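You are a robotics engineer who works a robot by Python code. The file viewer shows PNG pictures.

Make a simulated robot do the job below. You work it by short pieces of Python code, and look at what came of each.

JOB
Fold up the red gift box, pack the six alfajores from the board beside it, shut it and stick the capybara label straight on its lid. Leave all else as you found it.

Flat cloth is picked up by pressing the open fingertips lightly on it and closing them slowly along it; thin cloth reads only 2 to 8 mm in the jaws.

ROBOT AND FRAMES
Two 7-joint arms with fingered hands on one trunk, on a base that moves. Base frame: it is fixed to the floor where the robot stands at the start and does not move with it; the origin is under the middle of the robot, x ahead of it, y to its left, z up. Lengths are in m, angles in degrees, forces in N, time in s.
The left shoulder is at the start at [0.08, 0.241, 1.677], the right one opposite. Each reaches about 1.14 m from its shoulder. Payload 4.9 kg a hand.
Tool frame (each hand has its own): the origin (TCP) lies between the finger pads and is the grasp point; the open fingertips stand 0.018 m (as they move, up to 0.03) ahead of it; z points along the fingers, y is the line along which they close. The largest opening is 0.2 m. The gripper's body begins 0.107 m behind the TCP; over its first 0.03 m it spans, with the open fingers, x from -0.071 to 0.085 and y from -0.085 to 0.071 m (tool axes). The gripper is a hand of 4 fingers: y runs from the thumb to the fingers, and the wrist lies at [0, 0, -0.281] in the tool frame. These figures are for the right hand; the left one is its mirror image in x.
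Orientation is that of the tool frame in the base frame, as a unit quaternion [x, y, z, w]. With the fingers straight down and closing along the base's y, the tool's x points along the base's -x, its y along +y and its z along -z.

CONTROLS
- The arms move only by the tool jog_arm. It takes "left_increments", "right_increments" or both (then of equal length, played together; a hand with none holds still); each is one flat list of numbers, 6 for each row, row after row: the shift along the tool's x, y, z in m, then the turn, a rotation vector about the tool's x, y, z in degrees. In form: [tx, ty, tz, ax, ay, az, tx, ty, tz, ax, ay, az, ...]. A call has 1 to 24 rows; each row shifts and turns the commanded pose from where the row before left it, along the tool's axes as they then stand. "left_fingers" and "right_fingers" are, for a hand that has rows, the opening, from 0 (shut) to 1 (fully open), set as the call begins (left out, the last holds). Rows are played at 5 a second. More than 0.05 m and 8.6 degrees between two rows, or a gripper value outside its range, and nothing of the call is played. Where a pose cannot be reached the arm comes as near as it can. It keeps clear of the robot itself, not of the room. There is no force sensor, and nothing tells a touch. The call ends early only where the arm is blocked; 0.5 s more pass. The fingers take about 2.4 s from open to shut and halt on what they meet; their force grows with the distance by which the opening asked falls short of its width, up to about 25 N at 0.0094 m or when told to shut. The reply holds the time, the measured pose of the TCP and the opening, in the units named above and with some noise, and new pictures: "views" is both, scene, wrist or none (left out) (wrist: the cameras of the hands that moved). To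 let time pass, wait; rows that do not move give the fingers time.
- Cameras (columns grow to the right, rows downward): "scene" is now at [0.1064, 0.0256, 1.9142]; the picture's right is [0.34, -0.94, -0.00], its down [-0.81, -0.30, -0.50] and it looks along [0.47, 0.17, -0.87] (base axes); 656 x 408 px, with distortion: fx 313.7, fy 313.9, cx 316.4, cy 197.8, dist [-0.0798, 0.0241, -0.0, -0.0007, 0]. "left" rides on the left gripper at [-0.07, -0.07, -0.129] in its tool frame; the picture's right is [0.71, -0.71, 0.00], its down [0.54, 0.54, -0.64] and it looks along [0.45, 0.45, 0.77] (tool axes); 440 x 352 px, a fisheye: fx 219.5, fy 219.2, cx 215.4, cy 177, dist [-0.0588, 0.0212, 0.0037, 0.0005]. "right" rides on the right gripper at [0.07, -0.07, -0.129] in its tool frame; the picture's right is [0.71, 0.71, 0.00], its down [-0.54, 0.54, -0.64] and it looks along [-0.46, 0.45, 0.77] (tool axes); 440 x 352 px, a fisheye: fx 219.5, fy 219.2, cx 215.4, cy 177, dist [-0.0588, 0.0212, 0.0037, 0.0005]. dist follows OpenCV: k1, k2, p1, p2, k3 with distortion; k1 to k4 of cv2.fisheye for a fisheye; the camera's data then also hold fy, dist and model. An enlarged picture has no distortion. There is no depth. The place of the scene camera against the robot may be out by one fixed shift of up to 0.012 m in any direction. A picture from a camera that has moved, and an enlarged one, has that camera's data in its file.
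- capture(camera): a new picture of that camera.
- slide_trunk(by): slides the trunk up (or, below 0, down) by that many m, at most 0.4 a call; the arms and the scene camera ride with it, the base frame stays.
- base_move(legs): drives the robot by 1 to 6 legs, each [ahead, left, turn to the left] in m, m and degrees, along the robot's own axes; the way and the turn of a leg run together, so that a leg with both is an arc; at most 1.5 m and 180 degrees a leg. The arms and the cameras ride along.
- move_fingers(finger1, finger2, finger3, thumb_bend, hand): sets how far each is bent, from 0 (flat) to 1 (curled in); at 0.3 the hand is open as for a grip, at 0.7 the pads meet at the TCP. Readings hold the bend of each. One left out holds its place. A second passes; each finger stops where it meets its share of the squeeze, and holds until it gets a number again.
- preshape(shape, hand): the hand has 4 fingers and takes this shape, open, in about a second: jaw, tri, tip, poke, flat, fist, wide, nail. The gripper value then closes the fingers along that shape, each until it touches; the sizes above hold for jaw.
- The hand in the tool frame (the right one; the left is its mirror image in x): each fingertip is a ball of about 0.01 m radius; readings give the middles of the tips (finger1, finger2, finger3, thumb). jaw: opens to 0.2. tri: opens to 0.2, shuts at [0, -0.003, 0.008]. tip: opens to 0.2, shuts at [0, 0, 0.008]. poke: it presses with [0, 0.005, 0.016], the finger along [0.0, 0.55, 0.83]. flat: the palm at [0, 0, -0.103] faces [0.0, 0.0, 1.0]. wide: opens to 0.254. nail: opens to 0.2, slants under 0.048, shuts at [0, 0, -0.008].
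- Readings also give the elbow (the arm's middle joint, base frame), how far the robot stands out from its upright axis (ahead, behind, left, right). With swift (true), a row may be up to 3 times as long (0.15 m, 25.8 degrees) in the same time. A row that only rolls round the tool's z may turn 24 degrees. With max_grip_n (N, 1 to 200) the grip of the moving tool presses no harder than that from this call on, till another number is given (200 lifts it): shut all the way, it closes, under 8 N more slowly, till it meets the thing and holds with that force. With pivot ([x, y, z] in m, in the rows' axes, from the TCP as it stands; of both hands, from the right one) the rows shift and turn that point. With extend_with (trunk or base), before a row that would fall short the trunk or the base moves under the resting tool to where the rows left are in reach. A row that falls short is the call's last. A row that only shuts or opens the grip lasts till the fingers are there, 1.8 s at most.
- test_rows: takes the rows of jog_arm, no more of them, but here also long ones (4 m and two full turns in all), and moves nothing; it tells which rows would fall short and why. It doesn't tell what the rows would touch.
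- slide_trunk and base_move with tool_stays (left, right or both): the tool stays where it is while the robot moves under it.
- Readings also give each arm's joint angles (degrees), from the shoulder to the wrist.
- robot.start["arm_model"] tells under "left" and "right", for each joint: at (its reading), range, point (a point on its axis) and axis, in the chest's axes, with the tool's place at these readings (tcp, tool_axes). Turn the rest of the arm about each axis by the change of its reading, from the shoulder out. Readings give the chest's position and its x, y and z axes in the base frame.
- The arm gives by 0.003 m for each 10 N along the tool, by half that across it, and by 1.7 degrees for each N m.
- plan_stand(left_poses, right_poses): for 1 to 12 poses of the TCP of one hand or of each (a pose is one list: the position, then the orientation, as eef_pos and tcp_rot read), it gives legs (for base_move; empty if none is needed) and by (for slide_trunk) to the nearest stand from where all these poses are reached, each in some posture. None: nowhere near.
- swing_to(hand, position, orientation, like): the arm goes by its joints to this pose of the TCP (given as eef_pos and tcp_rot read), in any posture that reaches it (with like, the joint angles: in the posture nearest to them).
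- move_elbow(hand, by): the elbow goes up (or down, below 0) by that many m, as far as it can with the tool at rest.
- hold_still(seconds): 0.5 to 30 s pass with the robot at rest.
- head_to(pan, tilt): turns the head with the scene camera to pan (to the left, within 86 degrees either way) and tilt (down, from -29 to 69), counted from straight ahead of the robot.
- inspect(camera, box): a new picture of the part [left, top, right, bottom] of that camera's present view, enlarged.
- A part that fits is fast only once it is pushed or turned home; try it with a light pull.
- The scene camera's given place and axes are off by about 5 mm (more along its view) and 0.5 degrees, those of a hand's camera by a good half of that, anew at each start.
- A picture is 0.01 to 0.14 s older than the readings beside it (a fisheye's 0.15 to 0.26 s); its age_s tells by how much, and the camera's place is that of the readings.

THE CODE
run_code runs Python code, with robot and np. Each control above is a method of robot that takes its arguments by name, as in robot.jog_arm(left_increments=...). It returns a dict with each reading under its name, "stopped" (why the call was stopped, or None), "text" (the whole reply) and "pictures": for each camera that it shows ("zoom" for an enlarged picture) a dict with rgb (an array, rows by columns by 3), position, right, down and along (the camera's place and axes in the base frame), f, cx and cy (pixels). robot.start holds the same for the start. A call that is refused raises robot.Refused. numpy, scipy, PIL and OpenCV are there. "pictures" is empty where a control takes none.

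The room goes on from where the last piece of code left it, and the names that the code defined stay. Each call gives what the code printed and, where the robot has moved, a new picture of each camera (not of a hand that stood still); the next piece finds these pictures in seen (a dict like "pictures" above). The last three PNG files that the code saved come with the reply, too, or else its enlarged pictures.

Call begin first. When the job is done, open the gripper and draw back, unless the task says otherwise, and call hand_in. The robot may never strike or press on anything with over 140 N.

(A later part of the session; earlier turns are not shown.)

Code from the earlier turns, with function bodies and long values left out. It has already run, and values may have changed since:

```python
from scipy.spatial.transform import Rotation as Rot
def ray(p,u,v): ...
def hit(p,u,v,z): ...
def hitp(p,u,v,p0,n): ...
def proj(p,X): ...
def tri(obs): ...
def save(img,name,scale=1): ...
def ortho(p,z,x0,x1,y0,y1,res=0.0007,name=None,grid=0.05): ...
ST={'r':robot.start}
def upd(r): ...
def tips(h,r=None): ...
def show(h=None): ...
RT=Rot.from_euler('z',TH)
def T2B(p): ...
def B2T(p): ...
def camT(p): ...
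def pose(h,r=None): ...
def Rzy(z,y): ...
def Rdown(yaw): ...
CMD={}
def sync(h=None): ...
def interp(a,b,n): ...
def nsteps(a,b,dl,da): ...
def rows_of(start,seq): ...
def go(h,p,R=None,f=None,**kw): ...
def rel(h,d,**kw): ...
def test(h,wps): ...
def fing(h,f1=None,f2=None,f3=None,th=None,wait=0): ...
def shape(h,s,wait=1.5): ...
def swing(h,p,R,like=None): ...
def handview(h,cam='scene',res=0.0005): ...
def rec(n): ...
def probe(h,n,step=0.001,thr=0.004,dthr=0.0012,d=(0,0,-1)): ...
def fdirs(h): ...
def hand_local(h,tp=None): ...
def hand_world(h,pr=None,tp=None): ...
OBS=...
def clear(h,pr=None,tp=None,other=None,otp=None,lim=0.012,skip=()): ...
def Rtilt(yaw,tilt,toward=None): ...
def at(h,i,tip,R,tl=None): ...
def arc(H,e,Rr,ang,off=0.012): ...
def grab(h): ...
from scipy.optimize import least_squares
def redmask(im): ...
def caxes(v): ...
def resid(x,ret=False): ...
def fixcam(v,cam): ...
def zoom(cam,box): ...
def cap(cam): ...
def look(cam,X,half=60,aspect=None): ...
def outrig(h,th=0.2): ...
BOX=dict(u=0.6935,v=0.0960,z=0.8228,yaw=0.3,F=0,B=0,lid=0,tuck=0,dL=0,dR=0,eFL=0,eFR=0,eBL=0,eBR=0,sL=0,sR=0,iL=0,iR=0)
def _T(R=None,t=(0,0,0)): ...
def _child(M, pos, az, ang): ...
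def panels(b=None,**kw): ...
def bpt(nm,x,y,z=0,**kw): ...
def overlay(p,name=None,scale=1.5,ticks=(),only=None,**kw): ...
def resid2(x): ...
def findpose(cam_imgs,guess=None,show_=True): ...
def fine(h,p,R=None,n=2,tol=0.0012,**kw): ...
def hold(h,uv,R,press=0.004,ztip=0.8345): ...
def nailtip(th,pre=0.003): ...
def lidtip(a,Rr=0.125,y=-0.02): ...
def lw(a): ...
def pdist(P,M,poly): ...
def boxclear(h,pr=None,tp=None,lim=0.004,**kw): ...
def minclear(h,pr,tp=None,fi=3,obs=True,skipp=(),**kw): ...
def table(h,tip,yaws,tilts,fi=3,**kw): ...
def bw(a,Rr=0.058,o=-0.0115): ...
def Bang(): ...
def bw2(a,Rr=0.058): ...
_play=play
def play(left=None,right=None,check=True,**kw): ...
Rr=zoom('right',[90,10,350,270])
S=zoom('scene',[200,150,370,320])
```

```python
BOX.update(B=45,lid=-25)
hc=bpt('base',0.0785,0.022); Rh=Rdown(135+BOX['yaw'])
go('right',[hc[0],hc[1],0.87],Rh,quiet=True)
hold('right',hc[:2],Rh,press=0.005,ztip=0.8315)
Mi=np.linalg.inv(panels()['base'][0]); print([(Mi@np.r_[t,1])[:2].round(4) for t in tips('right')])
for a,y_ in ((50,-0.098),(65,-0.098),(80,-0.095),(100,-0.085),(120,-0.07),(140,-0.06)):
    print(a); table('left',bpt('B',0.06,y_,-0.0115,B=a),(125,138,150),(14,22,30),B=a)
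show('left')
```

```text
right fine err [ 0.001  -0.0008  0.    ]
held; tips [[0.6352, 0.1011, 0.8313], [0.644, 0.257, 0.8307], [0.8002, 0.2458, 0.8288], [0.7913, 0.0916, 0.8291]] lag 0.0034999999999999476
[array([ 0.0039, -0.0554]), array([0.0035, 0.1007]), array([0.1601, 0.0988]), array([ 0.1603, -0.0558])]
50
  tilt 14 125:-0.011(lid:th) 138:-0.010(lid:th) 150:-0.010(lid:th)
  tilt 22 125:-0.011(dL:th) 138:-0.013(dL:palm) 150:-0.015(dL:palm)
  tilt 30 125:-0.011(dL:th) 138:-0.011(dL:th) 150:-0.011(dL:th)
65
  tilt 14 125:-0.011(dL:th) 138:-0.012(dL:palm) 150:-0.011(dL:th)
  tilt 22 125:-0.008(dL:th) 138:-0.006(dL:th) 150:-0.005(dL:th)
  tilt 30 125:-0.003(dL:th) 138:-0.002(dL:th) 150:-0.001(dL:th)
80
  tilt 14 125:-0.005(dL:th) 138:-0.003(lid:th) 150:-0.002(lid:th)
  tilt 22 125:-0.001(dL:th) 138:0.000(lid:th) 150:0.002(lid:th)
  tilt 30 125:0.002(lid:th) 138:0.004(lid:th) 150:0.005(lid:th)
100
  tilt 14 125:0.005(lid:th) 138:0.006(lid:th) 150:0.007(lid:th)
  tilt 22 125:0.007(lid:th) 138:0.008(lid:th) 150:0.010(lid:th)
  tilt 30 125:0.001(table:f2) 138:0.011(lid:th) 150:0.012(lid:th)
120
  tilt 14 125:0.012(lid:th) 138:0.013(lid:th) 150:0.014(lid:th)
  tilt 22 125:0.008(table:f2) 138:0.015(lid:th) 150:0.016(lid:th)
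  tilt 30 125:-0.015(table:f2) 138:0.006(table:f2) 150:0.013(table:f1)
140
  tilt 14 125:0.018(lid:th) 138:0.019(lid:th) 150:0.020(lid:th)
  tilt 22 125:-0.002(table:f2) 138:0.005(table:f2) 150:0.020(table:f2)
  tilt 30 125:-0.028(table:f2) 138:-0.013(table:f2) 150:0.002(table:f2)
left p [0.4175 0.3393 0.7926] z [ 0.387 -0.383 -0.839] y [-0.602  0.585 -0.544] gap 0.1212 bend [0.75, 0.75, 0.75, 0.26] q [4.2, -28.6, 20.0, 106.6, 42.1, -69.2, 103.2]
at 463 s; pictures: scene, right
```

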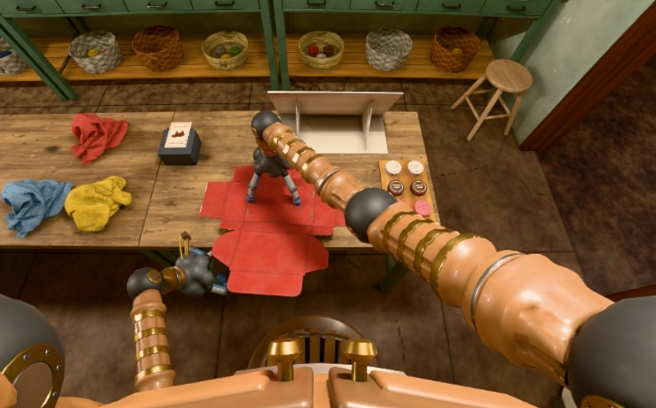

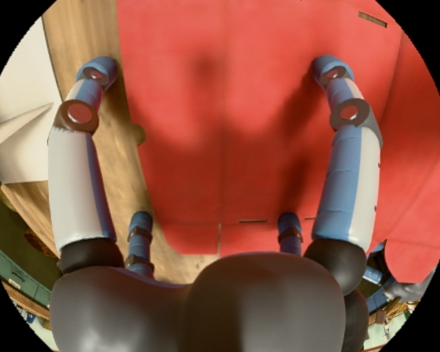

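```python
def bw3(a,Rr=0.06):
    R=Rtilt(np.interp(a,[40,65,100],[136,142,148]),np.interp(a,[40,60,90,130],[31,30,27,18]))
    return at('left',3,bpt('B',Rr,np.interp(a,[65,100,130],[-0.098,-0.08,-0.055]),-0.0115,B=a),R)
for a,Rr_ in ((48,0.07),(56,0.064),(64,0.06),(72,0.06),(80,0.06),(90,0.06),(100,0.06),(110,0.06),(120,0.06)):
    go('left',*bw3(a,Rr_),dl=0.004,quiet=True)
    print(a,Bang(),ST['r']['left_fingertips'][3],tips('right')[:,2],clear('left',lim=0.005))
upd(robot.hold_still(seconds=1))
Rr=zoom('right',[90,10,440,300]); S=zoom('scene',[200,110,370,280]); findpose([Rr])
overlay(S,'a.png',B=120); overlay(Rr,'b.png',2,B=120,ticks=[('B','B',(.073,-.1125),range(60,151,10)),('B','B',(.073,.1125),range(60,151,10))],only=['base','F']);
```

```text
48 (np.float64(46.8), np.float64(0.0727), np.float64(0.098)) [0.0004, -0.1256, 0.0018] [0.8314 0.8304 0.8283 0.8294] {}
56 (np.float64(53.7), np.float64(0.0659), np.float64(0.0995)) [-0.0002, -0.1232, 0.0024] [0.8308 0.831  0.8282 0.8301] {}
64 (np.float64(61.1), np.float64(0.0627), np.float64(0.0969)) [-0.0003, -0.1234, 0.0035] [0.8302 0.8309 0.8291 0.8288] {}
72 (np.float64(68.2), np.float64(0.0611), np.float64(0.0956)) [0.0, -0.1218, 0.0038] [0.8306 0.8312 0.8273 0.8293] {}
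80 (np.float64(77.9), np.float64(0.0627), np.float64(0.0906)) [0.0, -0.1218, 0.0038] [0.8304 0.8312 0.8277 0.8291] {}
90 (np.float64(87.7), np.float64(0.0619), np.float64(0.0842)) [0.0, -0.1218, 0.0038] [0.8304 0.8308 0.831  0.8286] {}
100 (np.float64(97.8), np.float64(0.0651), np.float64(0.0787)) [-0.0001, -0.1234, 0.0028] [0.8302 0.8309 0.8313 0.8285] {}
110 (np.float64(107.7), np.float64(0.0634), np.float64(0.0723)) [-0.0001, -0.1234, 0.0028] [0.8302 0.8309 0.8313 0.8285] {}
120 (np.float64(117.9), np.float64(0.0635), np.float64(0.0634)) [0.0003, -0.1242, 0.0031] [0.8302 0.8309 0.8313 0.8285] {}
box [0.6426 0.1529] yaw -4.91 3 res 0.0007
at 474 s; pictures: scene, right, left, a.png, b.png
```

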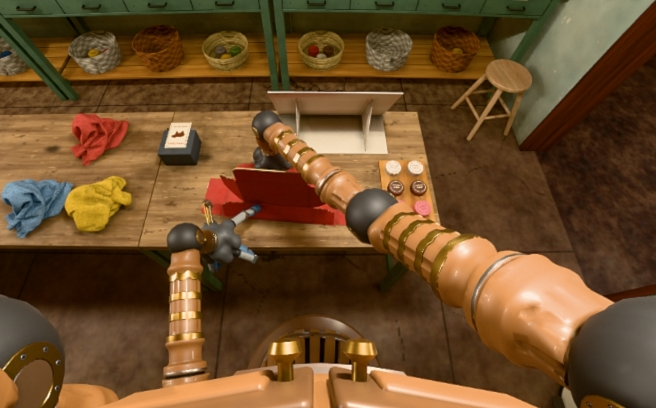

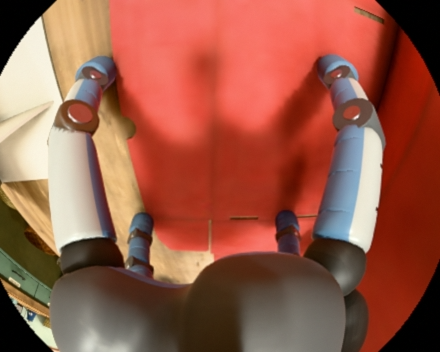

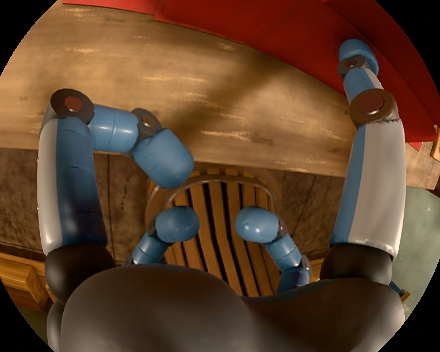

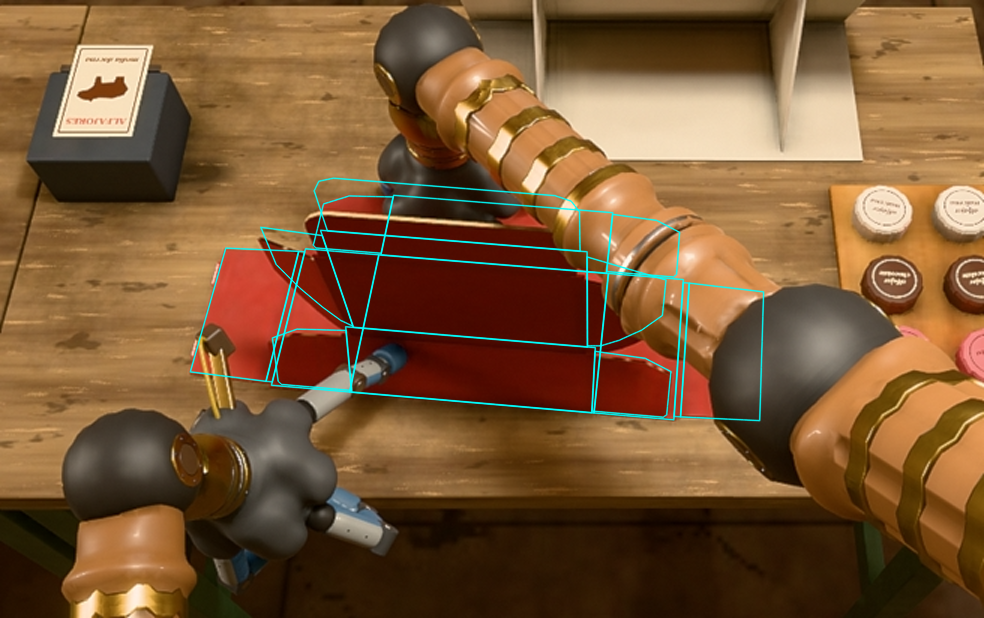

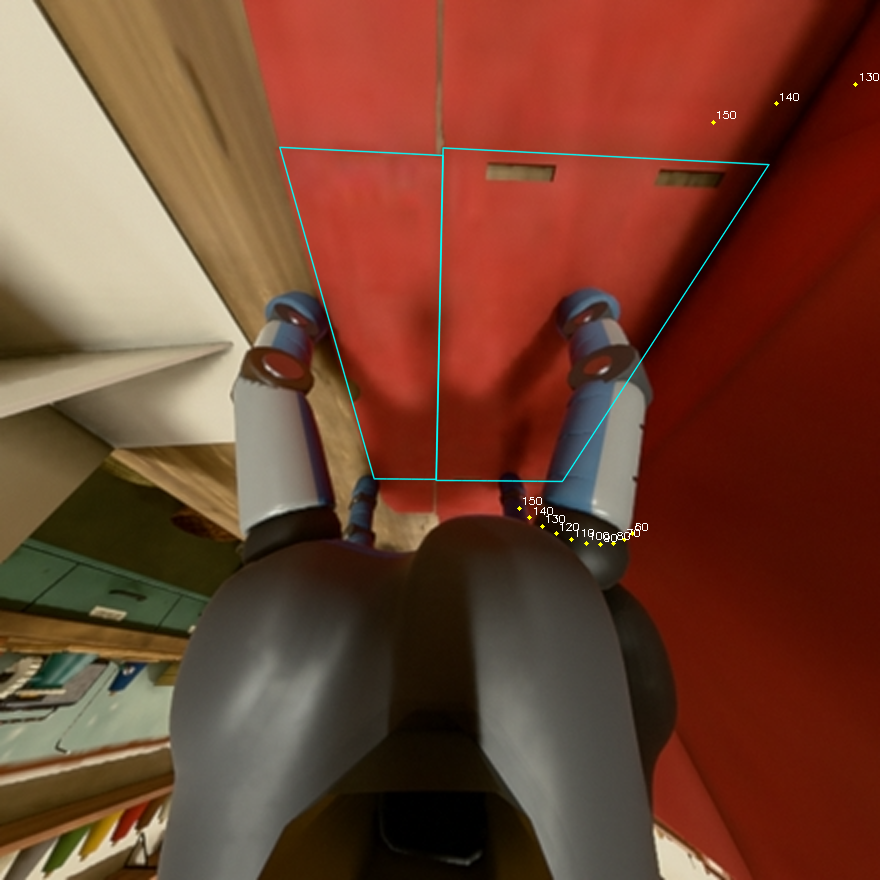

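```python
print(Bang())
for a in (118,126,134):
    go('left',*bw3(a),dl=0.004,quiet=True)
    print(a,Bang(),ST['r']['left_fingertips'][3],tips('right')[:,2],clear('left',lim=0.005))
upd(robot.hold_still(seconds=2))
Rr=zoom('right',[90,10,440,300]); S=zoom('scene',[200,110,370,280]); findpose([Rr]); print(Bang())
overlay(S,'a.png',B=Bang()[0],lid=-30)
for a in (120,105,90,78): go('left',*bw3(a),dl=0.008,quiet=True)
rel('left',[-0.03,0.02,0],quiet=True)
upd(robot.hold_still(seconds=1))
S=zoom('scene',[200,130,370,300]); Rr=zoom('right',[90,10,440,300]); findpose([Rr])
tk=[('eBL','B',(.069,.054),range(60,111,5)),('eBR','B',(.069,-.054),range(60,111,5))]
overlay(S,'b.png',ticks=tk,only=['base'])
L=zoom('left',[120,0,440,200]); overlay(L,'c.png',2,ticks=tk,only=['base']);
```

```text
(np.float64(109.3), np.float64(0.0613), np.float64(0.065))
118 (np.float64(115.6), np.float64(0.0613), np.float64(0.0646)) [0.0003, -0.1242, 0.0031] [0.8302 0.8309 0.8313 0.8285] {}
126 (np.float64(121.0), np.float64(0.0628), np.float64(0.0606)) [-0.0001, -0.1237, 0.0018] [0.8302 0.8309 0.8313 0.8285] {}
134 (np.float64(131.7), np.float64(0.0633), np.float64(0.0547)) [0.0002, -0.1246, 0.0021] [0.8303 0.831  0.8313 0.8286] {}
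box [0.6429 0.1529] yaw -5.21 2 res 0.001
(np.float64(131.4), np.float64(0.0631), np.float64(0.0544))
box [0.6421 0.1532] yaw -4.51 2 res 0.0003
at 484 s; pictures: scene, left, a.png, b.png, c.png
```

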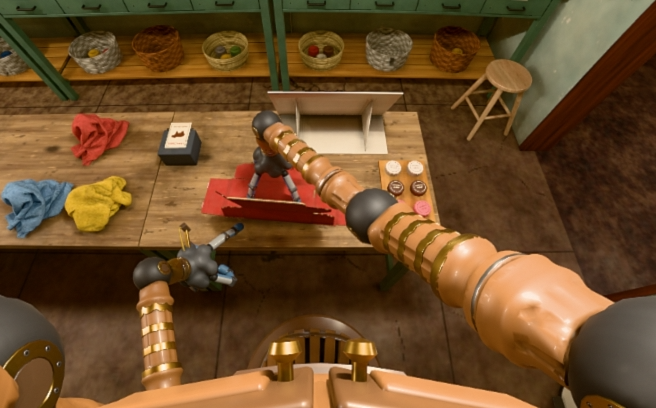

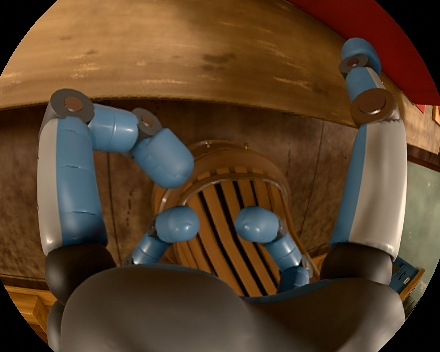

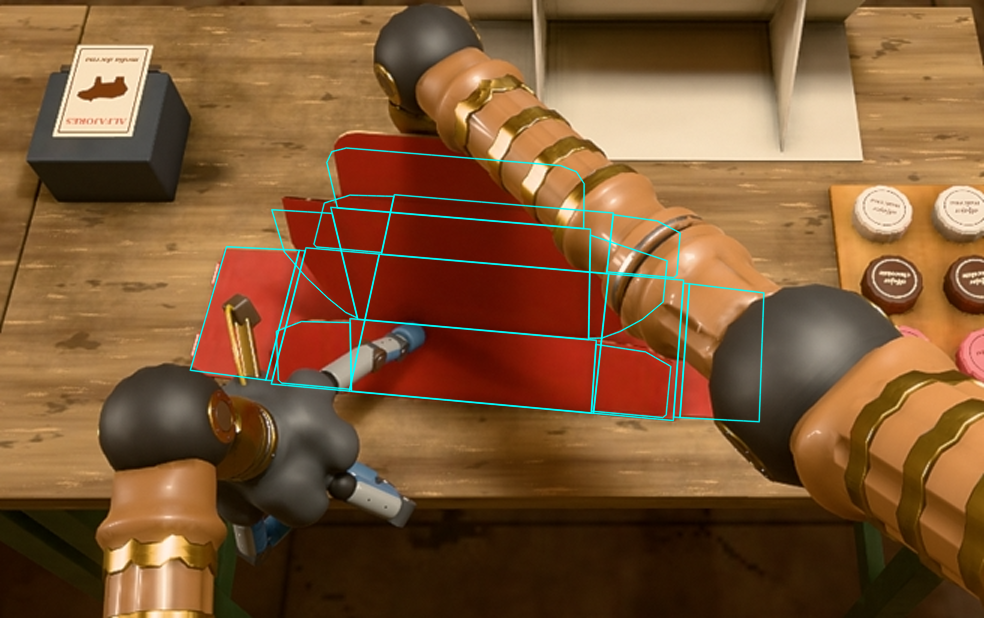

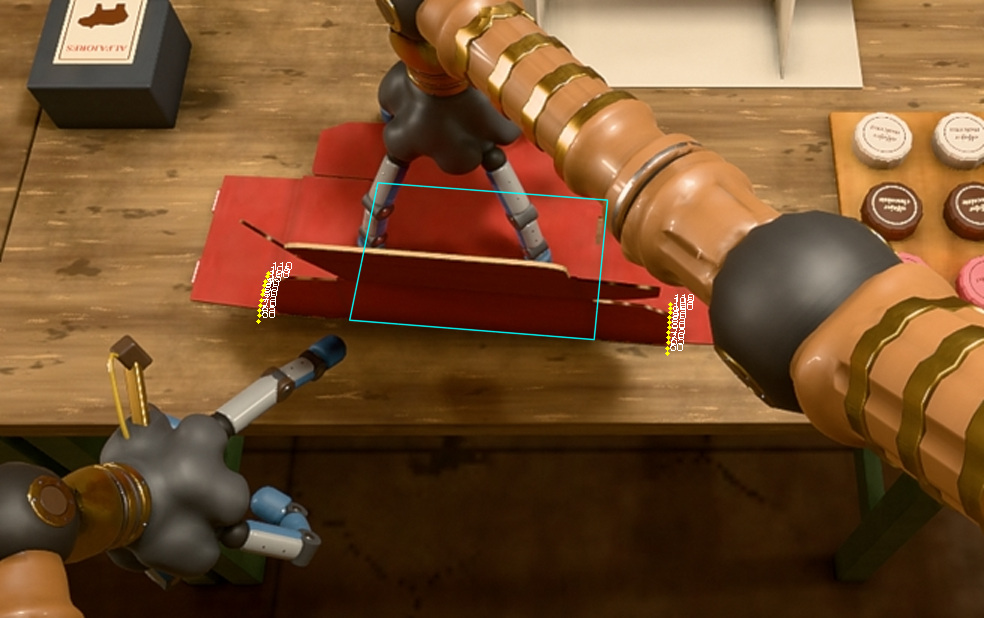

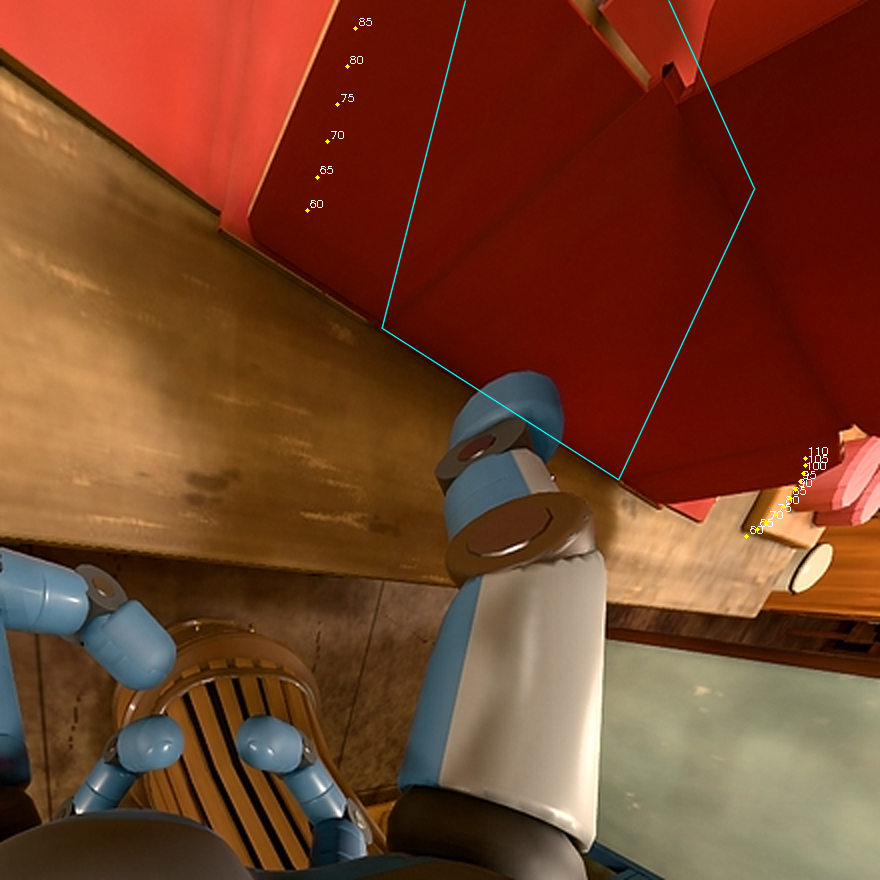

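```python
def fitang(obs,keys,scale=1.0,apply=True):
    """obs: (pic,panel,x,y,px,py,scale)"""
    def f(q):
        kw=dict(zip(keys,q)); out=[]
        for p,nm,x_,y_,px,py,s in obs:
            X=bpt(nm,x_,y_,**kw); o,d=ray(p,(px+0.5)/s-0.5,(py+0.5)/s-0.5); e=X-o; out+=list((e-d*(e@d))*1000)
        return np.array(out)
    s=least_squares(f,[BOX[k] for k in keys],x_scale=[0.001 if k in 'uvz' else 1 for k in keys])
    print(dict(zip(keys,s.x.round(4))),'res mm',np.linalg.norm(s.fun.reshape(-1,3),axis=1).round(1))
    if apply: BOX.update(dict(zip(keys,s.x)))
BOX.update(B=100,lid=-30,dL=35)
go('left',[0.42,0.42,0.93],Rtilt(120,10),quiet=True)
play(left=[([0.5,0.46,0.97],Rdown(30)),([0.55,0.44,0.97],Rdown(-60)),([0.58,0.42,0.95],Rtilt(-135,25,toward=-90))])
shape('left','jaw')
L=cap('left'); L2=look('left',bpt('B',0.073,-0.05),110)
overlay(L2,'a.png',2,ticks=[('B','B',(.073,-.1125),range(70,121,10))]); save(L2['rgb'],'b.png',2)
```

```text
left at [0.5786 0.4199 0.9503] err [-0.0014 -0.0001  0.0003] 0.4 deg
at 497 s; pictures: scene, left, a.png, b.png
```

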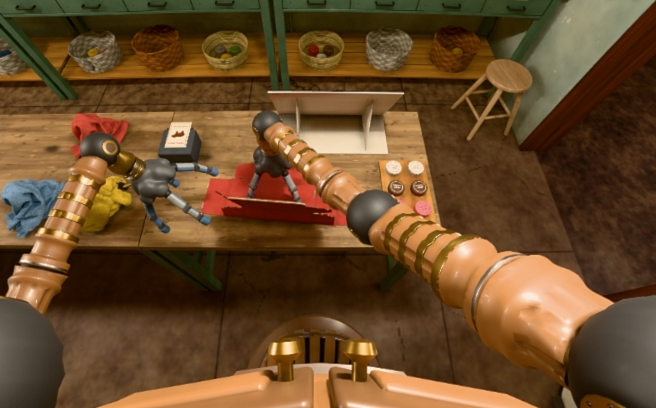

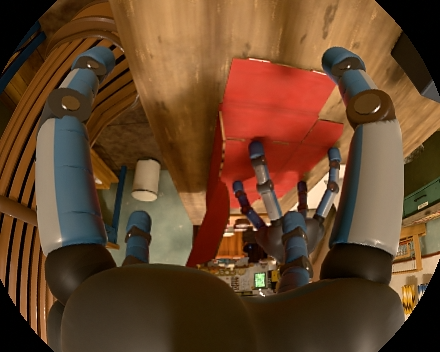

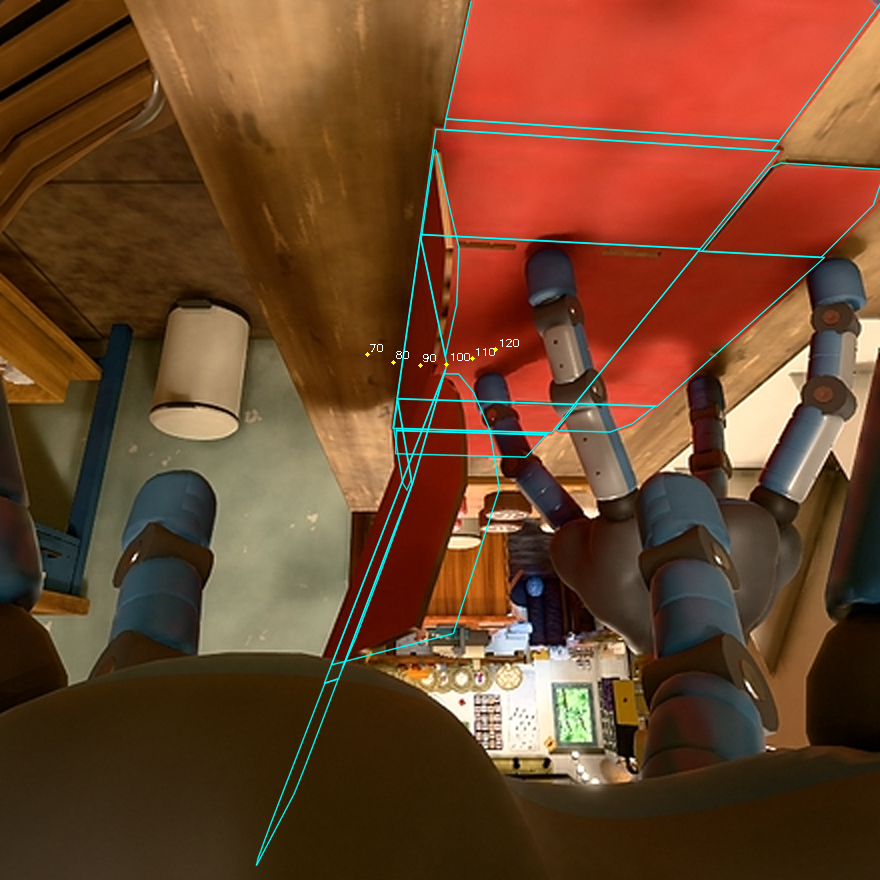

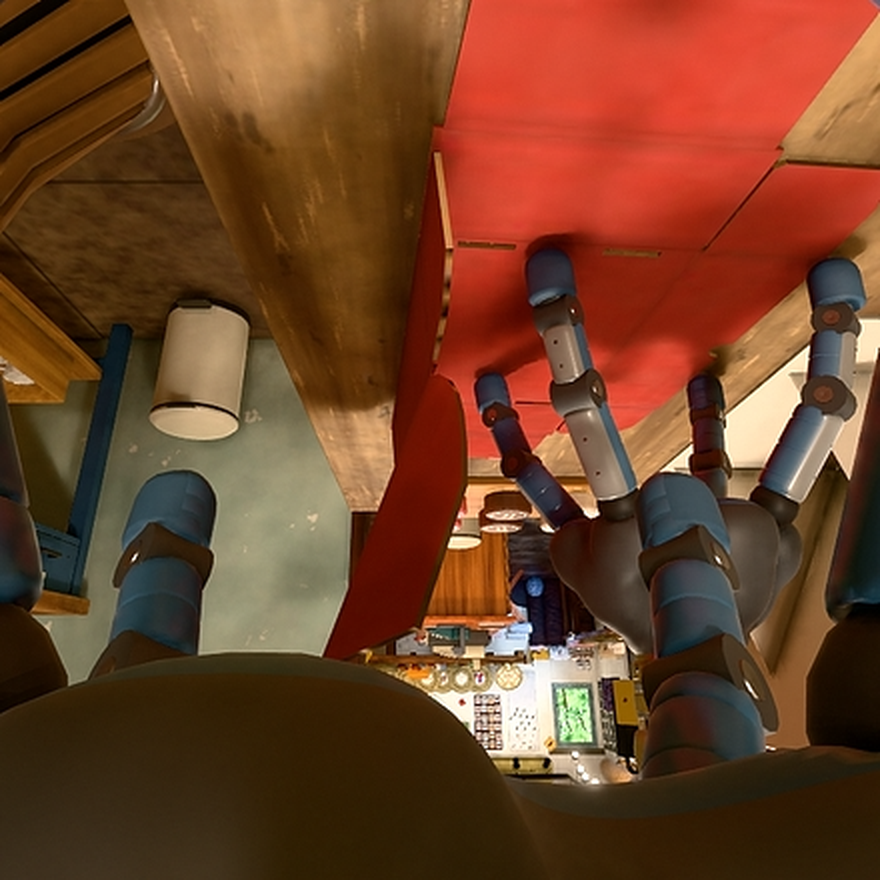

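```python
BOX.update(B=97,lid=-28,dL=28)
go('left',[0.60,0.52,1.0],Rdown(-135),quiet=True)
rel('right',[0,0,0.002],quiet=True,tol=0.02); print(tips('right')[:,2],pose('right')[0]-CMD['right'][0])
p0=CMD['right'][0]
go('right',[p0[0]-0.03,p0[1]+0.008,p0[2]],Rdown(134),dl=0.004,da=1)
go('right',[0.575+0.073,0.165+0.022,p0[2]],Rdown(135),dl=0.004,da=1)
print(tips('right'))
BOX.update(u=0.575,v=0.16,yaw=0)
Rr=zoom('right',[90,10,440,300]); findpose([Rr]); S=zoom('scene',[190,150,370,320])
overlay(S,'a.png'); overlay(Rr,'b.png',1.5);
```

```text
[0.8311 0.8308 0.8303 0.8292] [0.0025 0.0007 0.0017]
right at [0.6874 0.1823 0.8398] err [0.0032 0.0003 0.0034] 0.6 deg
right at [0.6508 0.1867 0.8394] err [ 0.0028 -0.0003  0.003 ] 0.4 deg
[[0.5711 0.1091 0.8315]
 [0.5698 0.2643 0.8308]
 [0.7285 0.2674 0.8314]
 [0.7288 0.1085 0.8313]]
few slots []
at 504 s; pictures: scene, right, left, a.png, b.png
```

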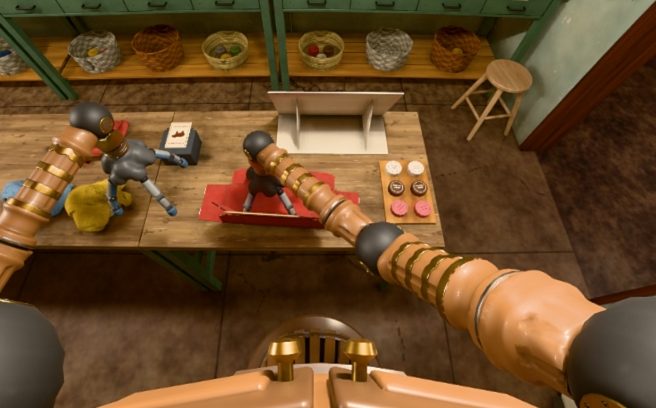

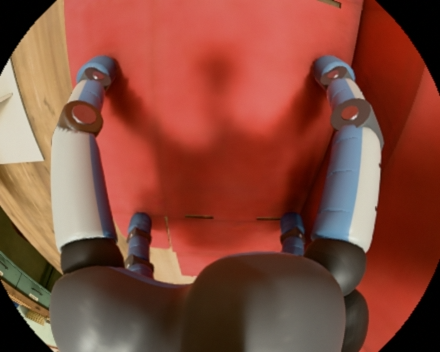

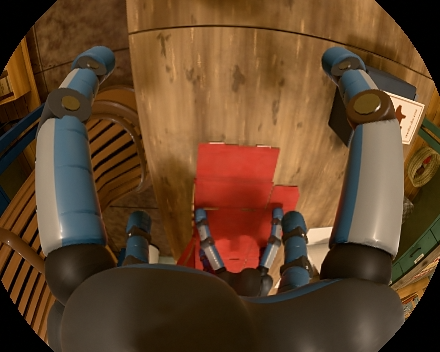

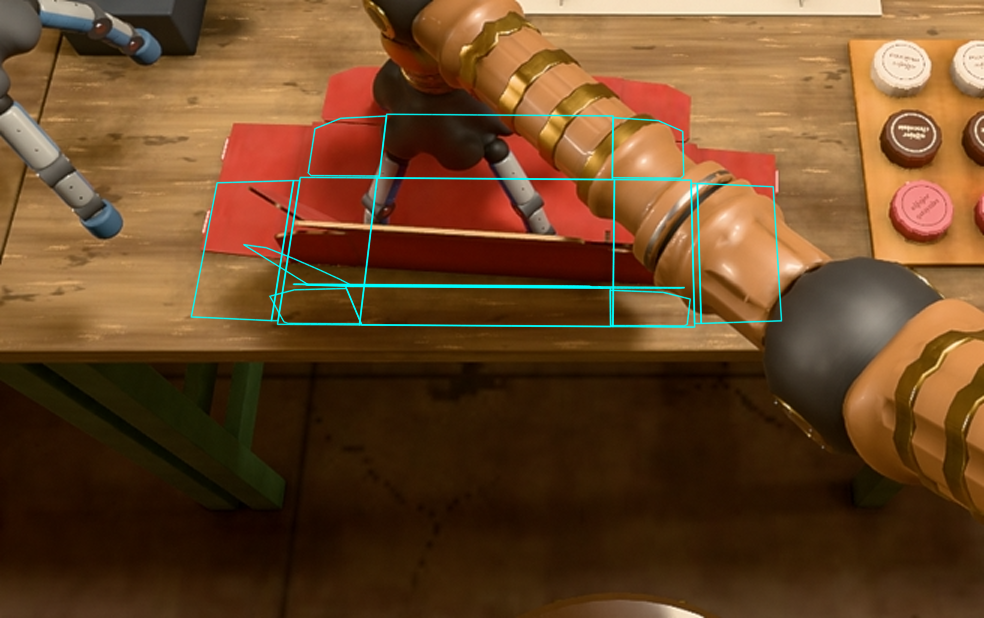

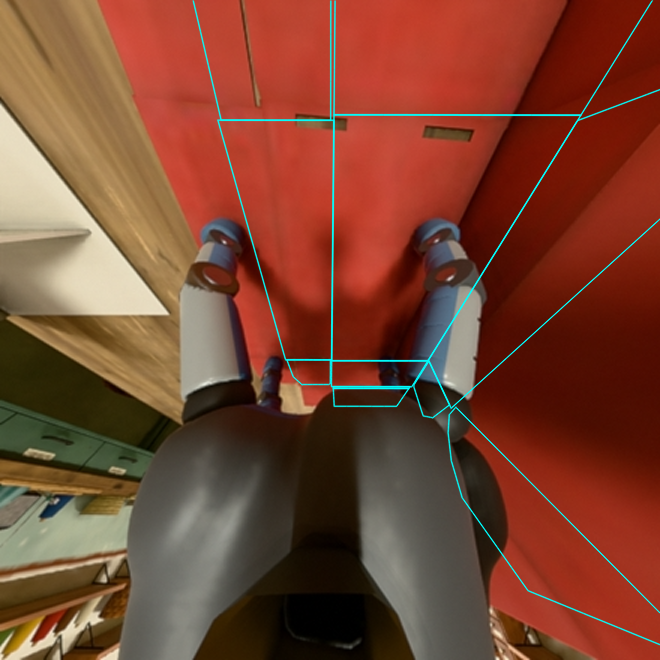

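```python
rel('right',[0,0,0.008],quiet=True); rel('right',[-0.057,-0.01,0],dl=0.006)
rel('right',[0.025,0,0.02],quiet=True)
print(tips('right'))
BOX.update(u=0.577,v=0.152,yaw=0)
Rr=zoom('right',[90,10,440,300]); S=zoom('scene',[190,150,370,320]); findpose([Rr,S])
overlay(S,'a.png'); overlay(Rr,'b.png',1.5);
```

```text
right at [0.5937 0.1775 0.8447] err [0.0027 0.0005 0.0003] 0.3 deg
[[0.5415 0.0977 0.8557]
 [0.5413 0.2531 0.8551]
 [0.6968 0.2522 0.8545]
 [0.6962 0.0979 0.8552]]
box [0.5832 0.1579] yaw 0.54 3 res 0.0003
at 507 s; pictures: scene, right, a.png, b.png
```

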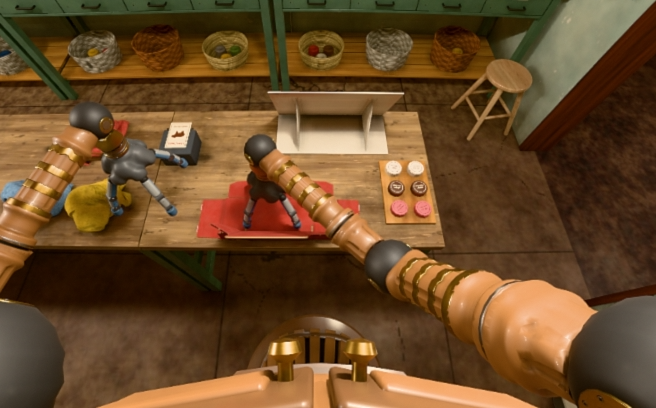

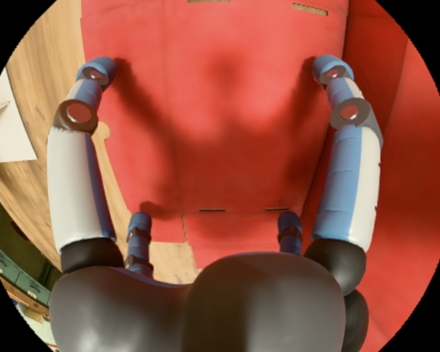

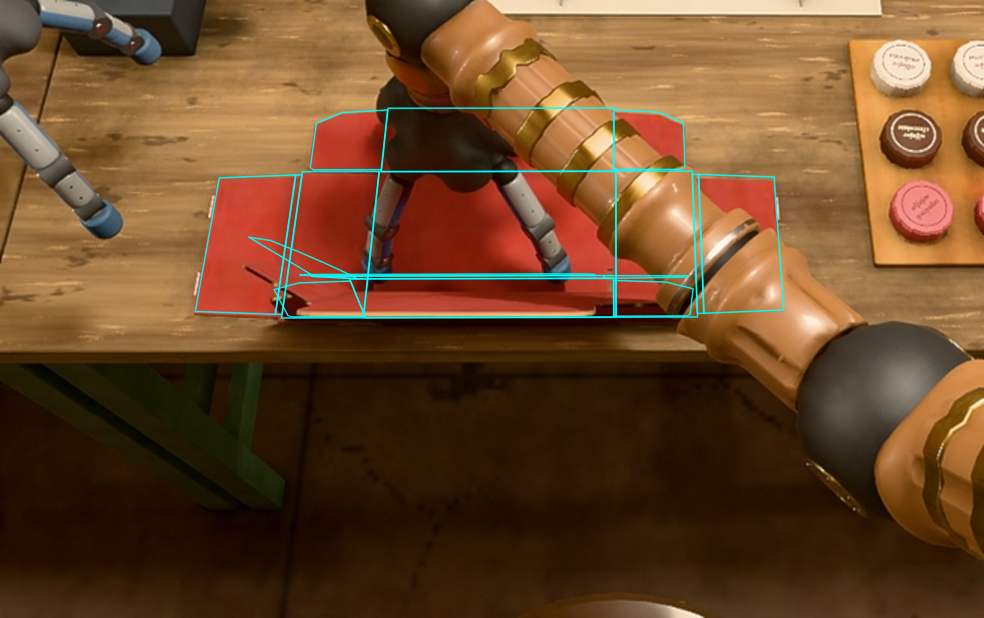

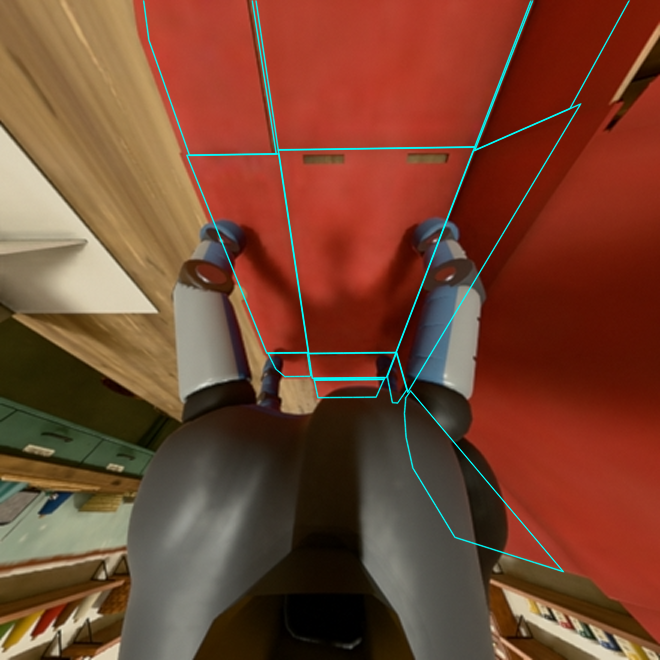

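```python
play(right=[([0.64,0.16,0.93],None),([0.64,-0.08,0.97],None),([0.52,-0.14,0.97],Rtilt(135,20,toward=90))],quiet=True)
R2=look('right',bpt('B',0.073,0.05),110); S=zoom('scene',[190,150,370,320]); findpose([R2,S])
overlay(R2,'a.png',2,B=88,ticks=[('B','B',(.073,.1125),range(70,121,10))]); overlay(S,'b.png',B=88);
```

```text
box [0.5769 0.1595] yaw -0.26 8 res 0.0111
at 511 s; pictures: scene, right, a.png, b.png
```

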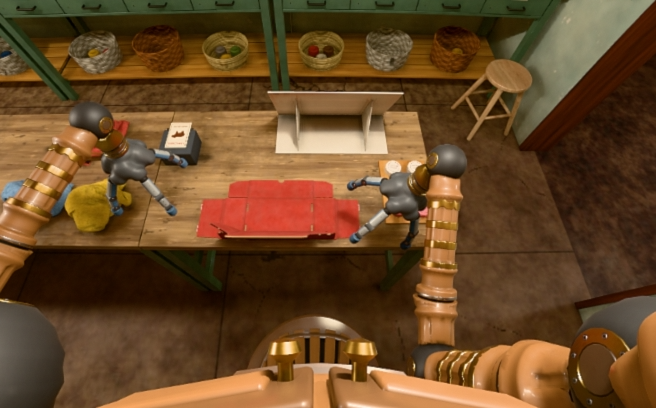

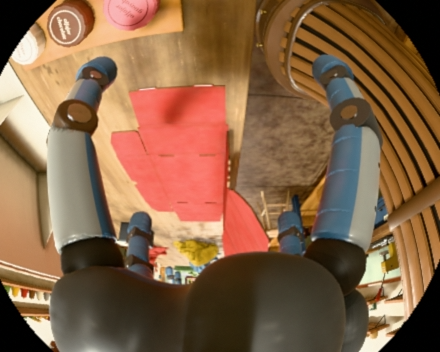

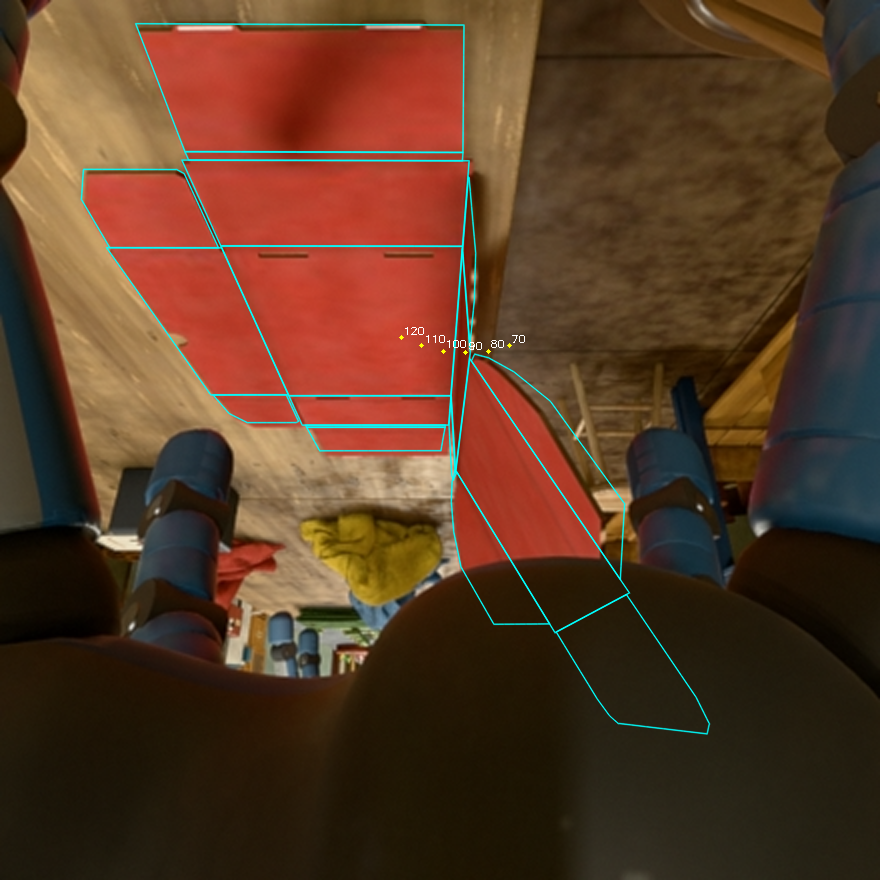

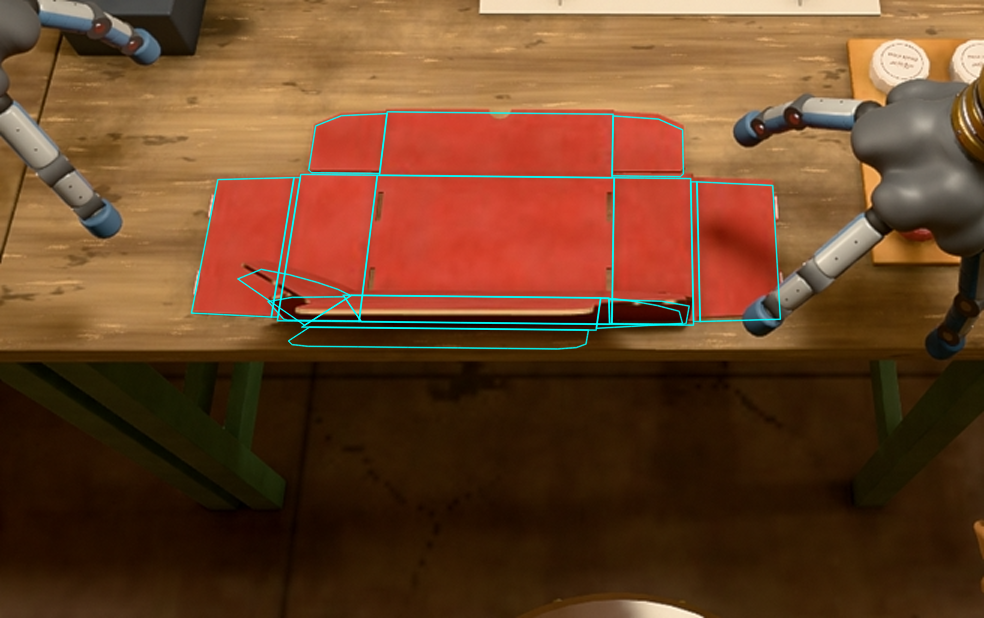

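```python
BOX.update(B=88,lid=-22,dL=28)
go('right',[0.50,-0.25,1.0],Rdown(100),quiet=True); go('left',[0.55,0.45,1.0],Rdown(-100),quiet=True)
r=upd(robot.base_move(legs=[[0.06,0.10,0.0]])); sync(); print(r['robot x, y, heading'],B2T(np.r_[r['robot x, y, heading'][:2],0])); show()
S=zoom('scene',[240,170,420,340]); findpose([S]); overlay(S,'a.png');
```

```text
[0.1231, 0.119, -7.8] [0.1056 0.1348 0.    ]
left p [0.6068 0.5507 0.9988] z [ 0.004  0.002 -1.   ] y [-0.169 -0.986 -0.003] gap 0.199 bend [0.3, 0.3, 0.3, 0.31] q [-87.5, -42.2, 80.5, 115.7, 42.4, -102.5, -78.0]
right p [ 0.5633 -0.1478  1.0009] z [-0.003 -0.007 -1.   ] y [-0.175  0.985 -0.006] gap 0.1401 bend [0.3, 0.3, 0.3, 0.29] q [-79.9, -23.8, 70.9, 125.6, 24.7, -115.2, -78.5]
box [0.5794 0.1577] yaw 0.27 4 res 0.0018
at 518 s; pictures: scene, right, left, a.png
```

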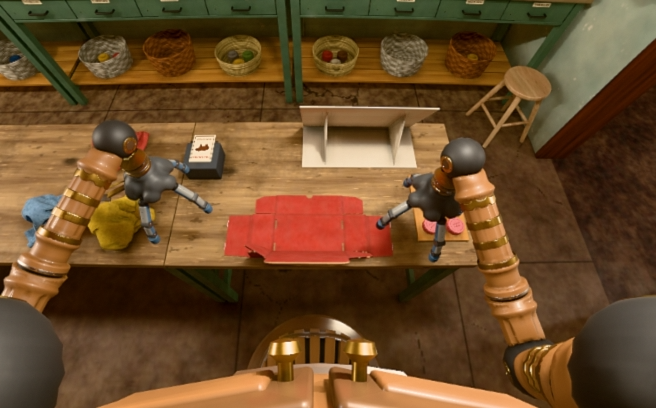

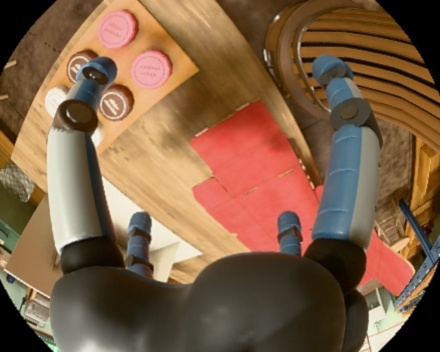

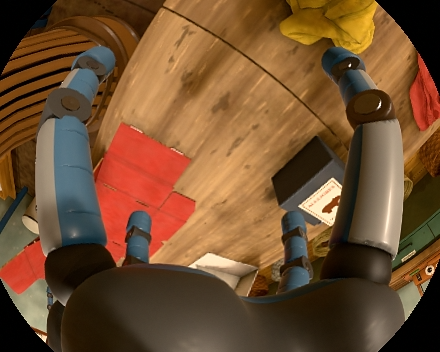

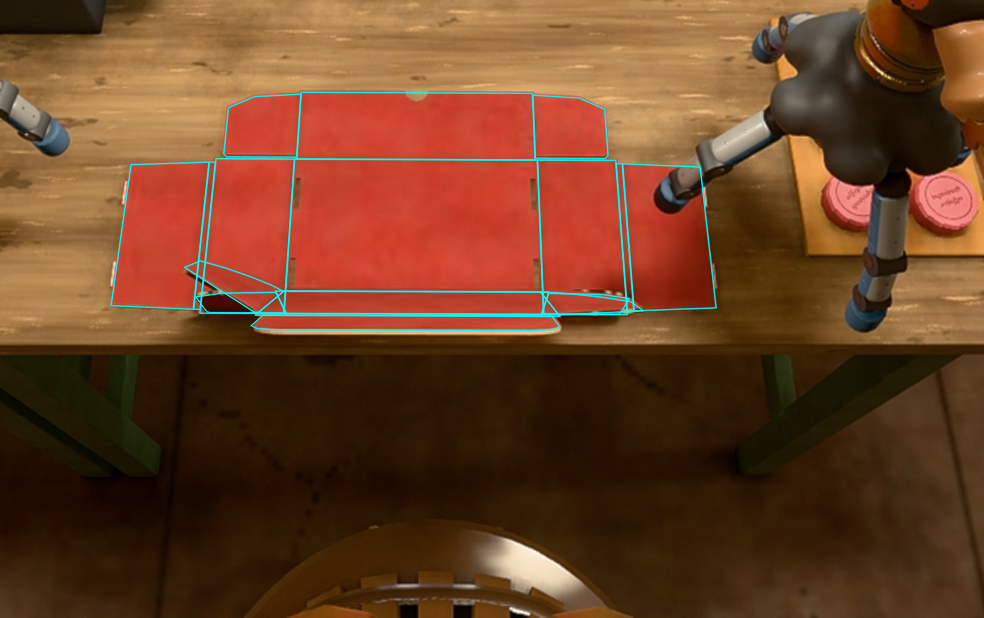

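```python
AM=robot.start['arm_model']
def chest(r=None):
    r=r or ST['r']; return B2T(np.array(r['chest position'])),RT.inv().as_matrix()@np.array(r['chest axes']).T
def fk(h,q,ch=None):
    m=AM[h]; cp,cR=ch or chest(); R=np.eye(3); t=np.zeros(3); pts=[];axs=[]
    for i in range(7):
        a=np.array(m['axis'][i]); a=a/np.linalg.norm(a); p=np.array(m['point'][i]); pts.append(cp+cR@(R@p+t)); axs.append(cR@R@a)
        Ri=Rot.from_rotvec(a*np.radians(q[i]-m['at'][i])).as_matrix(); t=t+R@(p-Ri@p); R=R@Ri
    return cp+cR@(R@np.array(m['tcp'])+t),cR@R@np.array(m['tool_axes']).T,np.array(pts),np.array(axs)
for h in ('left','right'):
    p,R,pts,_=fk(h,ST['r'][h+'_joint angles']); print(p-pose(h)[0],np.degrees((Rot.from_matrix(R).inv()*pose(h)[1]).magnitude()),pts[3],B2T(ST['r'][h+'_elbow']),pts[1],pts[5])
def ik(h,p,R,out=15,ch=None,q7=None):
    """out: swivel of the elbow outward from its lowest place, degrees"""
    rg=np.array(AM[h]['range']); Rm=R.as_matrix(); s=1 if h=='left' else -1
    def f(q):
        P,M,pts,_=fk(h,q,ch); n=pts[5]-pts[1]; n/=np.linalg.norm(n); e=pts[3]-pts[1]; e-=n*(e@n); e/=np.linalg.norm(e)
        dn=np.array([0,0,-1.]); dn-=n*(dn@n); dn/=np.linalg.norm(dn); side=s*np.cross(n,dn)
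        sw=np.degrees(np.arctan2(e@side,e@dn))
        return np.r_[(P-p)*100,Rot.from_matrix(M@Rm.T).as_rotvec()*20,(sw-out)*0.02]
    best=None
    for q0 in ([0,10,0,90,0,-90,0],[0,-15,0,110,0,-80,0]):
        for a7 in ((q7,) if q7 is not None else (-110,0,110)):
            q0=list(q0); q0[6]=a7
            so=least_squares(f,q0,bounds=(rg[:,0]+2,rg[:,1]-2),x_scale=30,max_nfev=60)
            c=so.cost+1e-6*(so.x[0]**2+so.x[2]**2+so.x[4]**2)
            if best is None or c<best[0]: best=(c,so)
    so=best[1]; return so.x,np.linalg.norm(so.fun[:3])/100,np.degrees(np.linalg.norm(so.fun[3:6])/20)
def armpts(h,q=None,ch=None):
    q=ST['r'][h+'_joint angles'] if q is None else q; pts=fk(h,q,ch)[2]
    return np.vstack([np.linspace(pts[1],pts[3],8),np.linspace(pts[3],pts[5],14)]),np.r_[np.full(8,0.065),np.linspace(0.062,0.04,13),0.055]
def armbox(h,q=None,ch=None,**kw):
    P,Rd=armpts(h,q,ch); return min((round(float((pdist(P,M,poly)-Rd).min()),3),nm) for nm,(M,poly) in panels(**kw).items() if nm in ('lid','tuck','dL','dR','iL','iR'))
def armarm(ql=None,qr=None,ch=None):
    P,a=armpts('left',ql,ch); Q,b=armpts('right',qr,ch); return round(float((np.linalg.norm(P[:,None]-Q[None],axis=2)-a[:,None]-b[None]).min()),3)
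def mkchest(head,z=None,u=0.1056,v=0.1348):
    R=Rot.from_euler('z',head,degrees=True).as_matrix(); return np.array([u,v,z or chest()[0][2]])+R@[0.006,0,0],R
tl=[0,-0.146,-0.013]
for head in (0,-20,-35):
  ch=mkchest(head)
  qr,e,ea=ik('right',np.array([0.567,0.158,0.84]),Rdown(0),35,ch); print('head',head,'R',qr.round(0),e.round(4),armbox('right',qr,ch))
  for yaw,tilt in ((0,15),(25,15),(40,15)):
    for tip in ([0.70,0.17,0.832],[0.63,0.17,0.877]):
        w=at('left',3,tip,Rtilt(yaw,tilt),tl); q,e,ea=ik('left',*w,25,ch); print('   ',yaw,tilt,q.round(0),e.round(4),ea.round(1),armbox('left',q,ch),armarm(q,qr,ch))
```

```text
[-0.003  -0.0013  0.0012] 0.2586991880969011 [0.2115 0.6755 1.2186] [0.2132 0.6747 1.2177] [0.1828 0.3794 1.555 ] [0.6016 0.5487 1.2807]
[-0.0041 -0.0014  0.0013] 0.24481336815613938 [ 0.1904 -0.2756  1.1414] [ 0.1926 -0.2778  1.1408] [ 0.1817 -0.1025  1.5558] [ 0.5589 -0.1477  1.2829]
head 0 R [  41.   25. -100.   96.   25.  -91.   61.] 0.0 (0.043, 'tuck')
    0 15 [-15.  50.  -4.  11.   8. -70.  15.] 0.0157 5.7 (0.186, 'tuck') 0.05
    0 15 [ -2.  37. -36.  46.  28. -92.  27.] 0.0 0.0 (0.11, 'tuck') 0.03
    25 15 [-10.  49.   1.  11.   8. -72.  31.] 0.0036 1.3 (0.193, 'tuck') 0.083
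    25 15 [ 12.  31. -42.  58.  31. -93.  47.] 0.0 0.0 (0.114, 'dL') 0.081
    40 15 [  5.  38. -33.  35.  33. -80.  51.] 0.0 0.0 (0.144, 'tuck') 0.101
    40 15 [ 24.  26. -49.  67.  33. -93.  61.] 0.0 0.0 (0.106, 'dL') 0.109
head -20 R [  3.  27. -79.  84.  27. -89.  54.] 0.0 (0.031, 'tuck')
    0 15 [ 20.  36. -35.  41.  27. -86.  22.] 0.0 0.0 (0.132, 'tuck') 0.037
    0 15 [ 37.  25. -51.  69.  27. -99.  31.] 0.0 0.0 (0.087, 'tuck') 0.035
    25 15 [ 35.  30. -42.  53.  30. -88.  42.] 0.0 0.0 (0.117, 'dL') 0.08
    25 15 [ 55.  22. -61.  77.  30. -98.  49.] 0.0 0.0 (0.088, 'dL') 0.083
    40 15 [ 46.  26. -49.  62.  32. -88.  55.] 0.0 0.0 (0.102, 'dL') 0.106
    40 15 [ 70.  20. -72.  83.  32. -97.  61.] 0.0 0.0 (0.088, 'dL') 0.107
head -35 R [-21.  30. -66.  74.  28. -87.  47.] 0.0 (0.024, 'tuck')
    0 15 [ 50.  27. -46.  58.  25. -93.  23.] 0.0 0.0 (0.1, 'tuck') 0.028
    0 15 [  71.   21.  -67.   80.   26. -102.   30.] 0.0 0.0 (0.067, 'tuck') 0.028
    25 15 [ 66.  24. -53.  65.  29. -92.  41.] 0.0 0.0 (0.088, 'dL') 0.07
    25 15 [  91.   19.  -78.   86.   29. -101.   46.] 0.0 0.0 (0.071, 'dL') 0.071
    40 15 [ 79.  21. -61.  72.  30. -92.  52.] 0.0 0.0 (0.08, 'dL') 0.093
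    40 15 [ -72.  -18.   91.   90. -150.   99. -123.] 0.0 0.0 (0.072, 'dL') 0.094
at 518 s; pictures: none, as the robot has not moved
```

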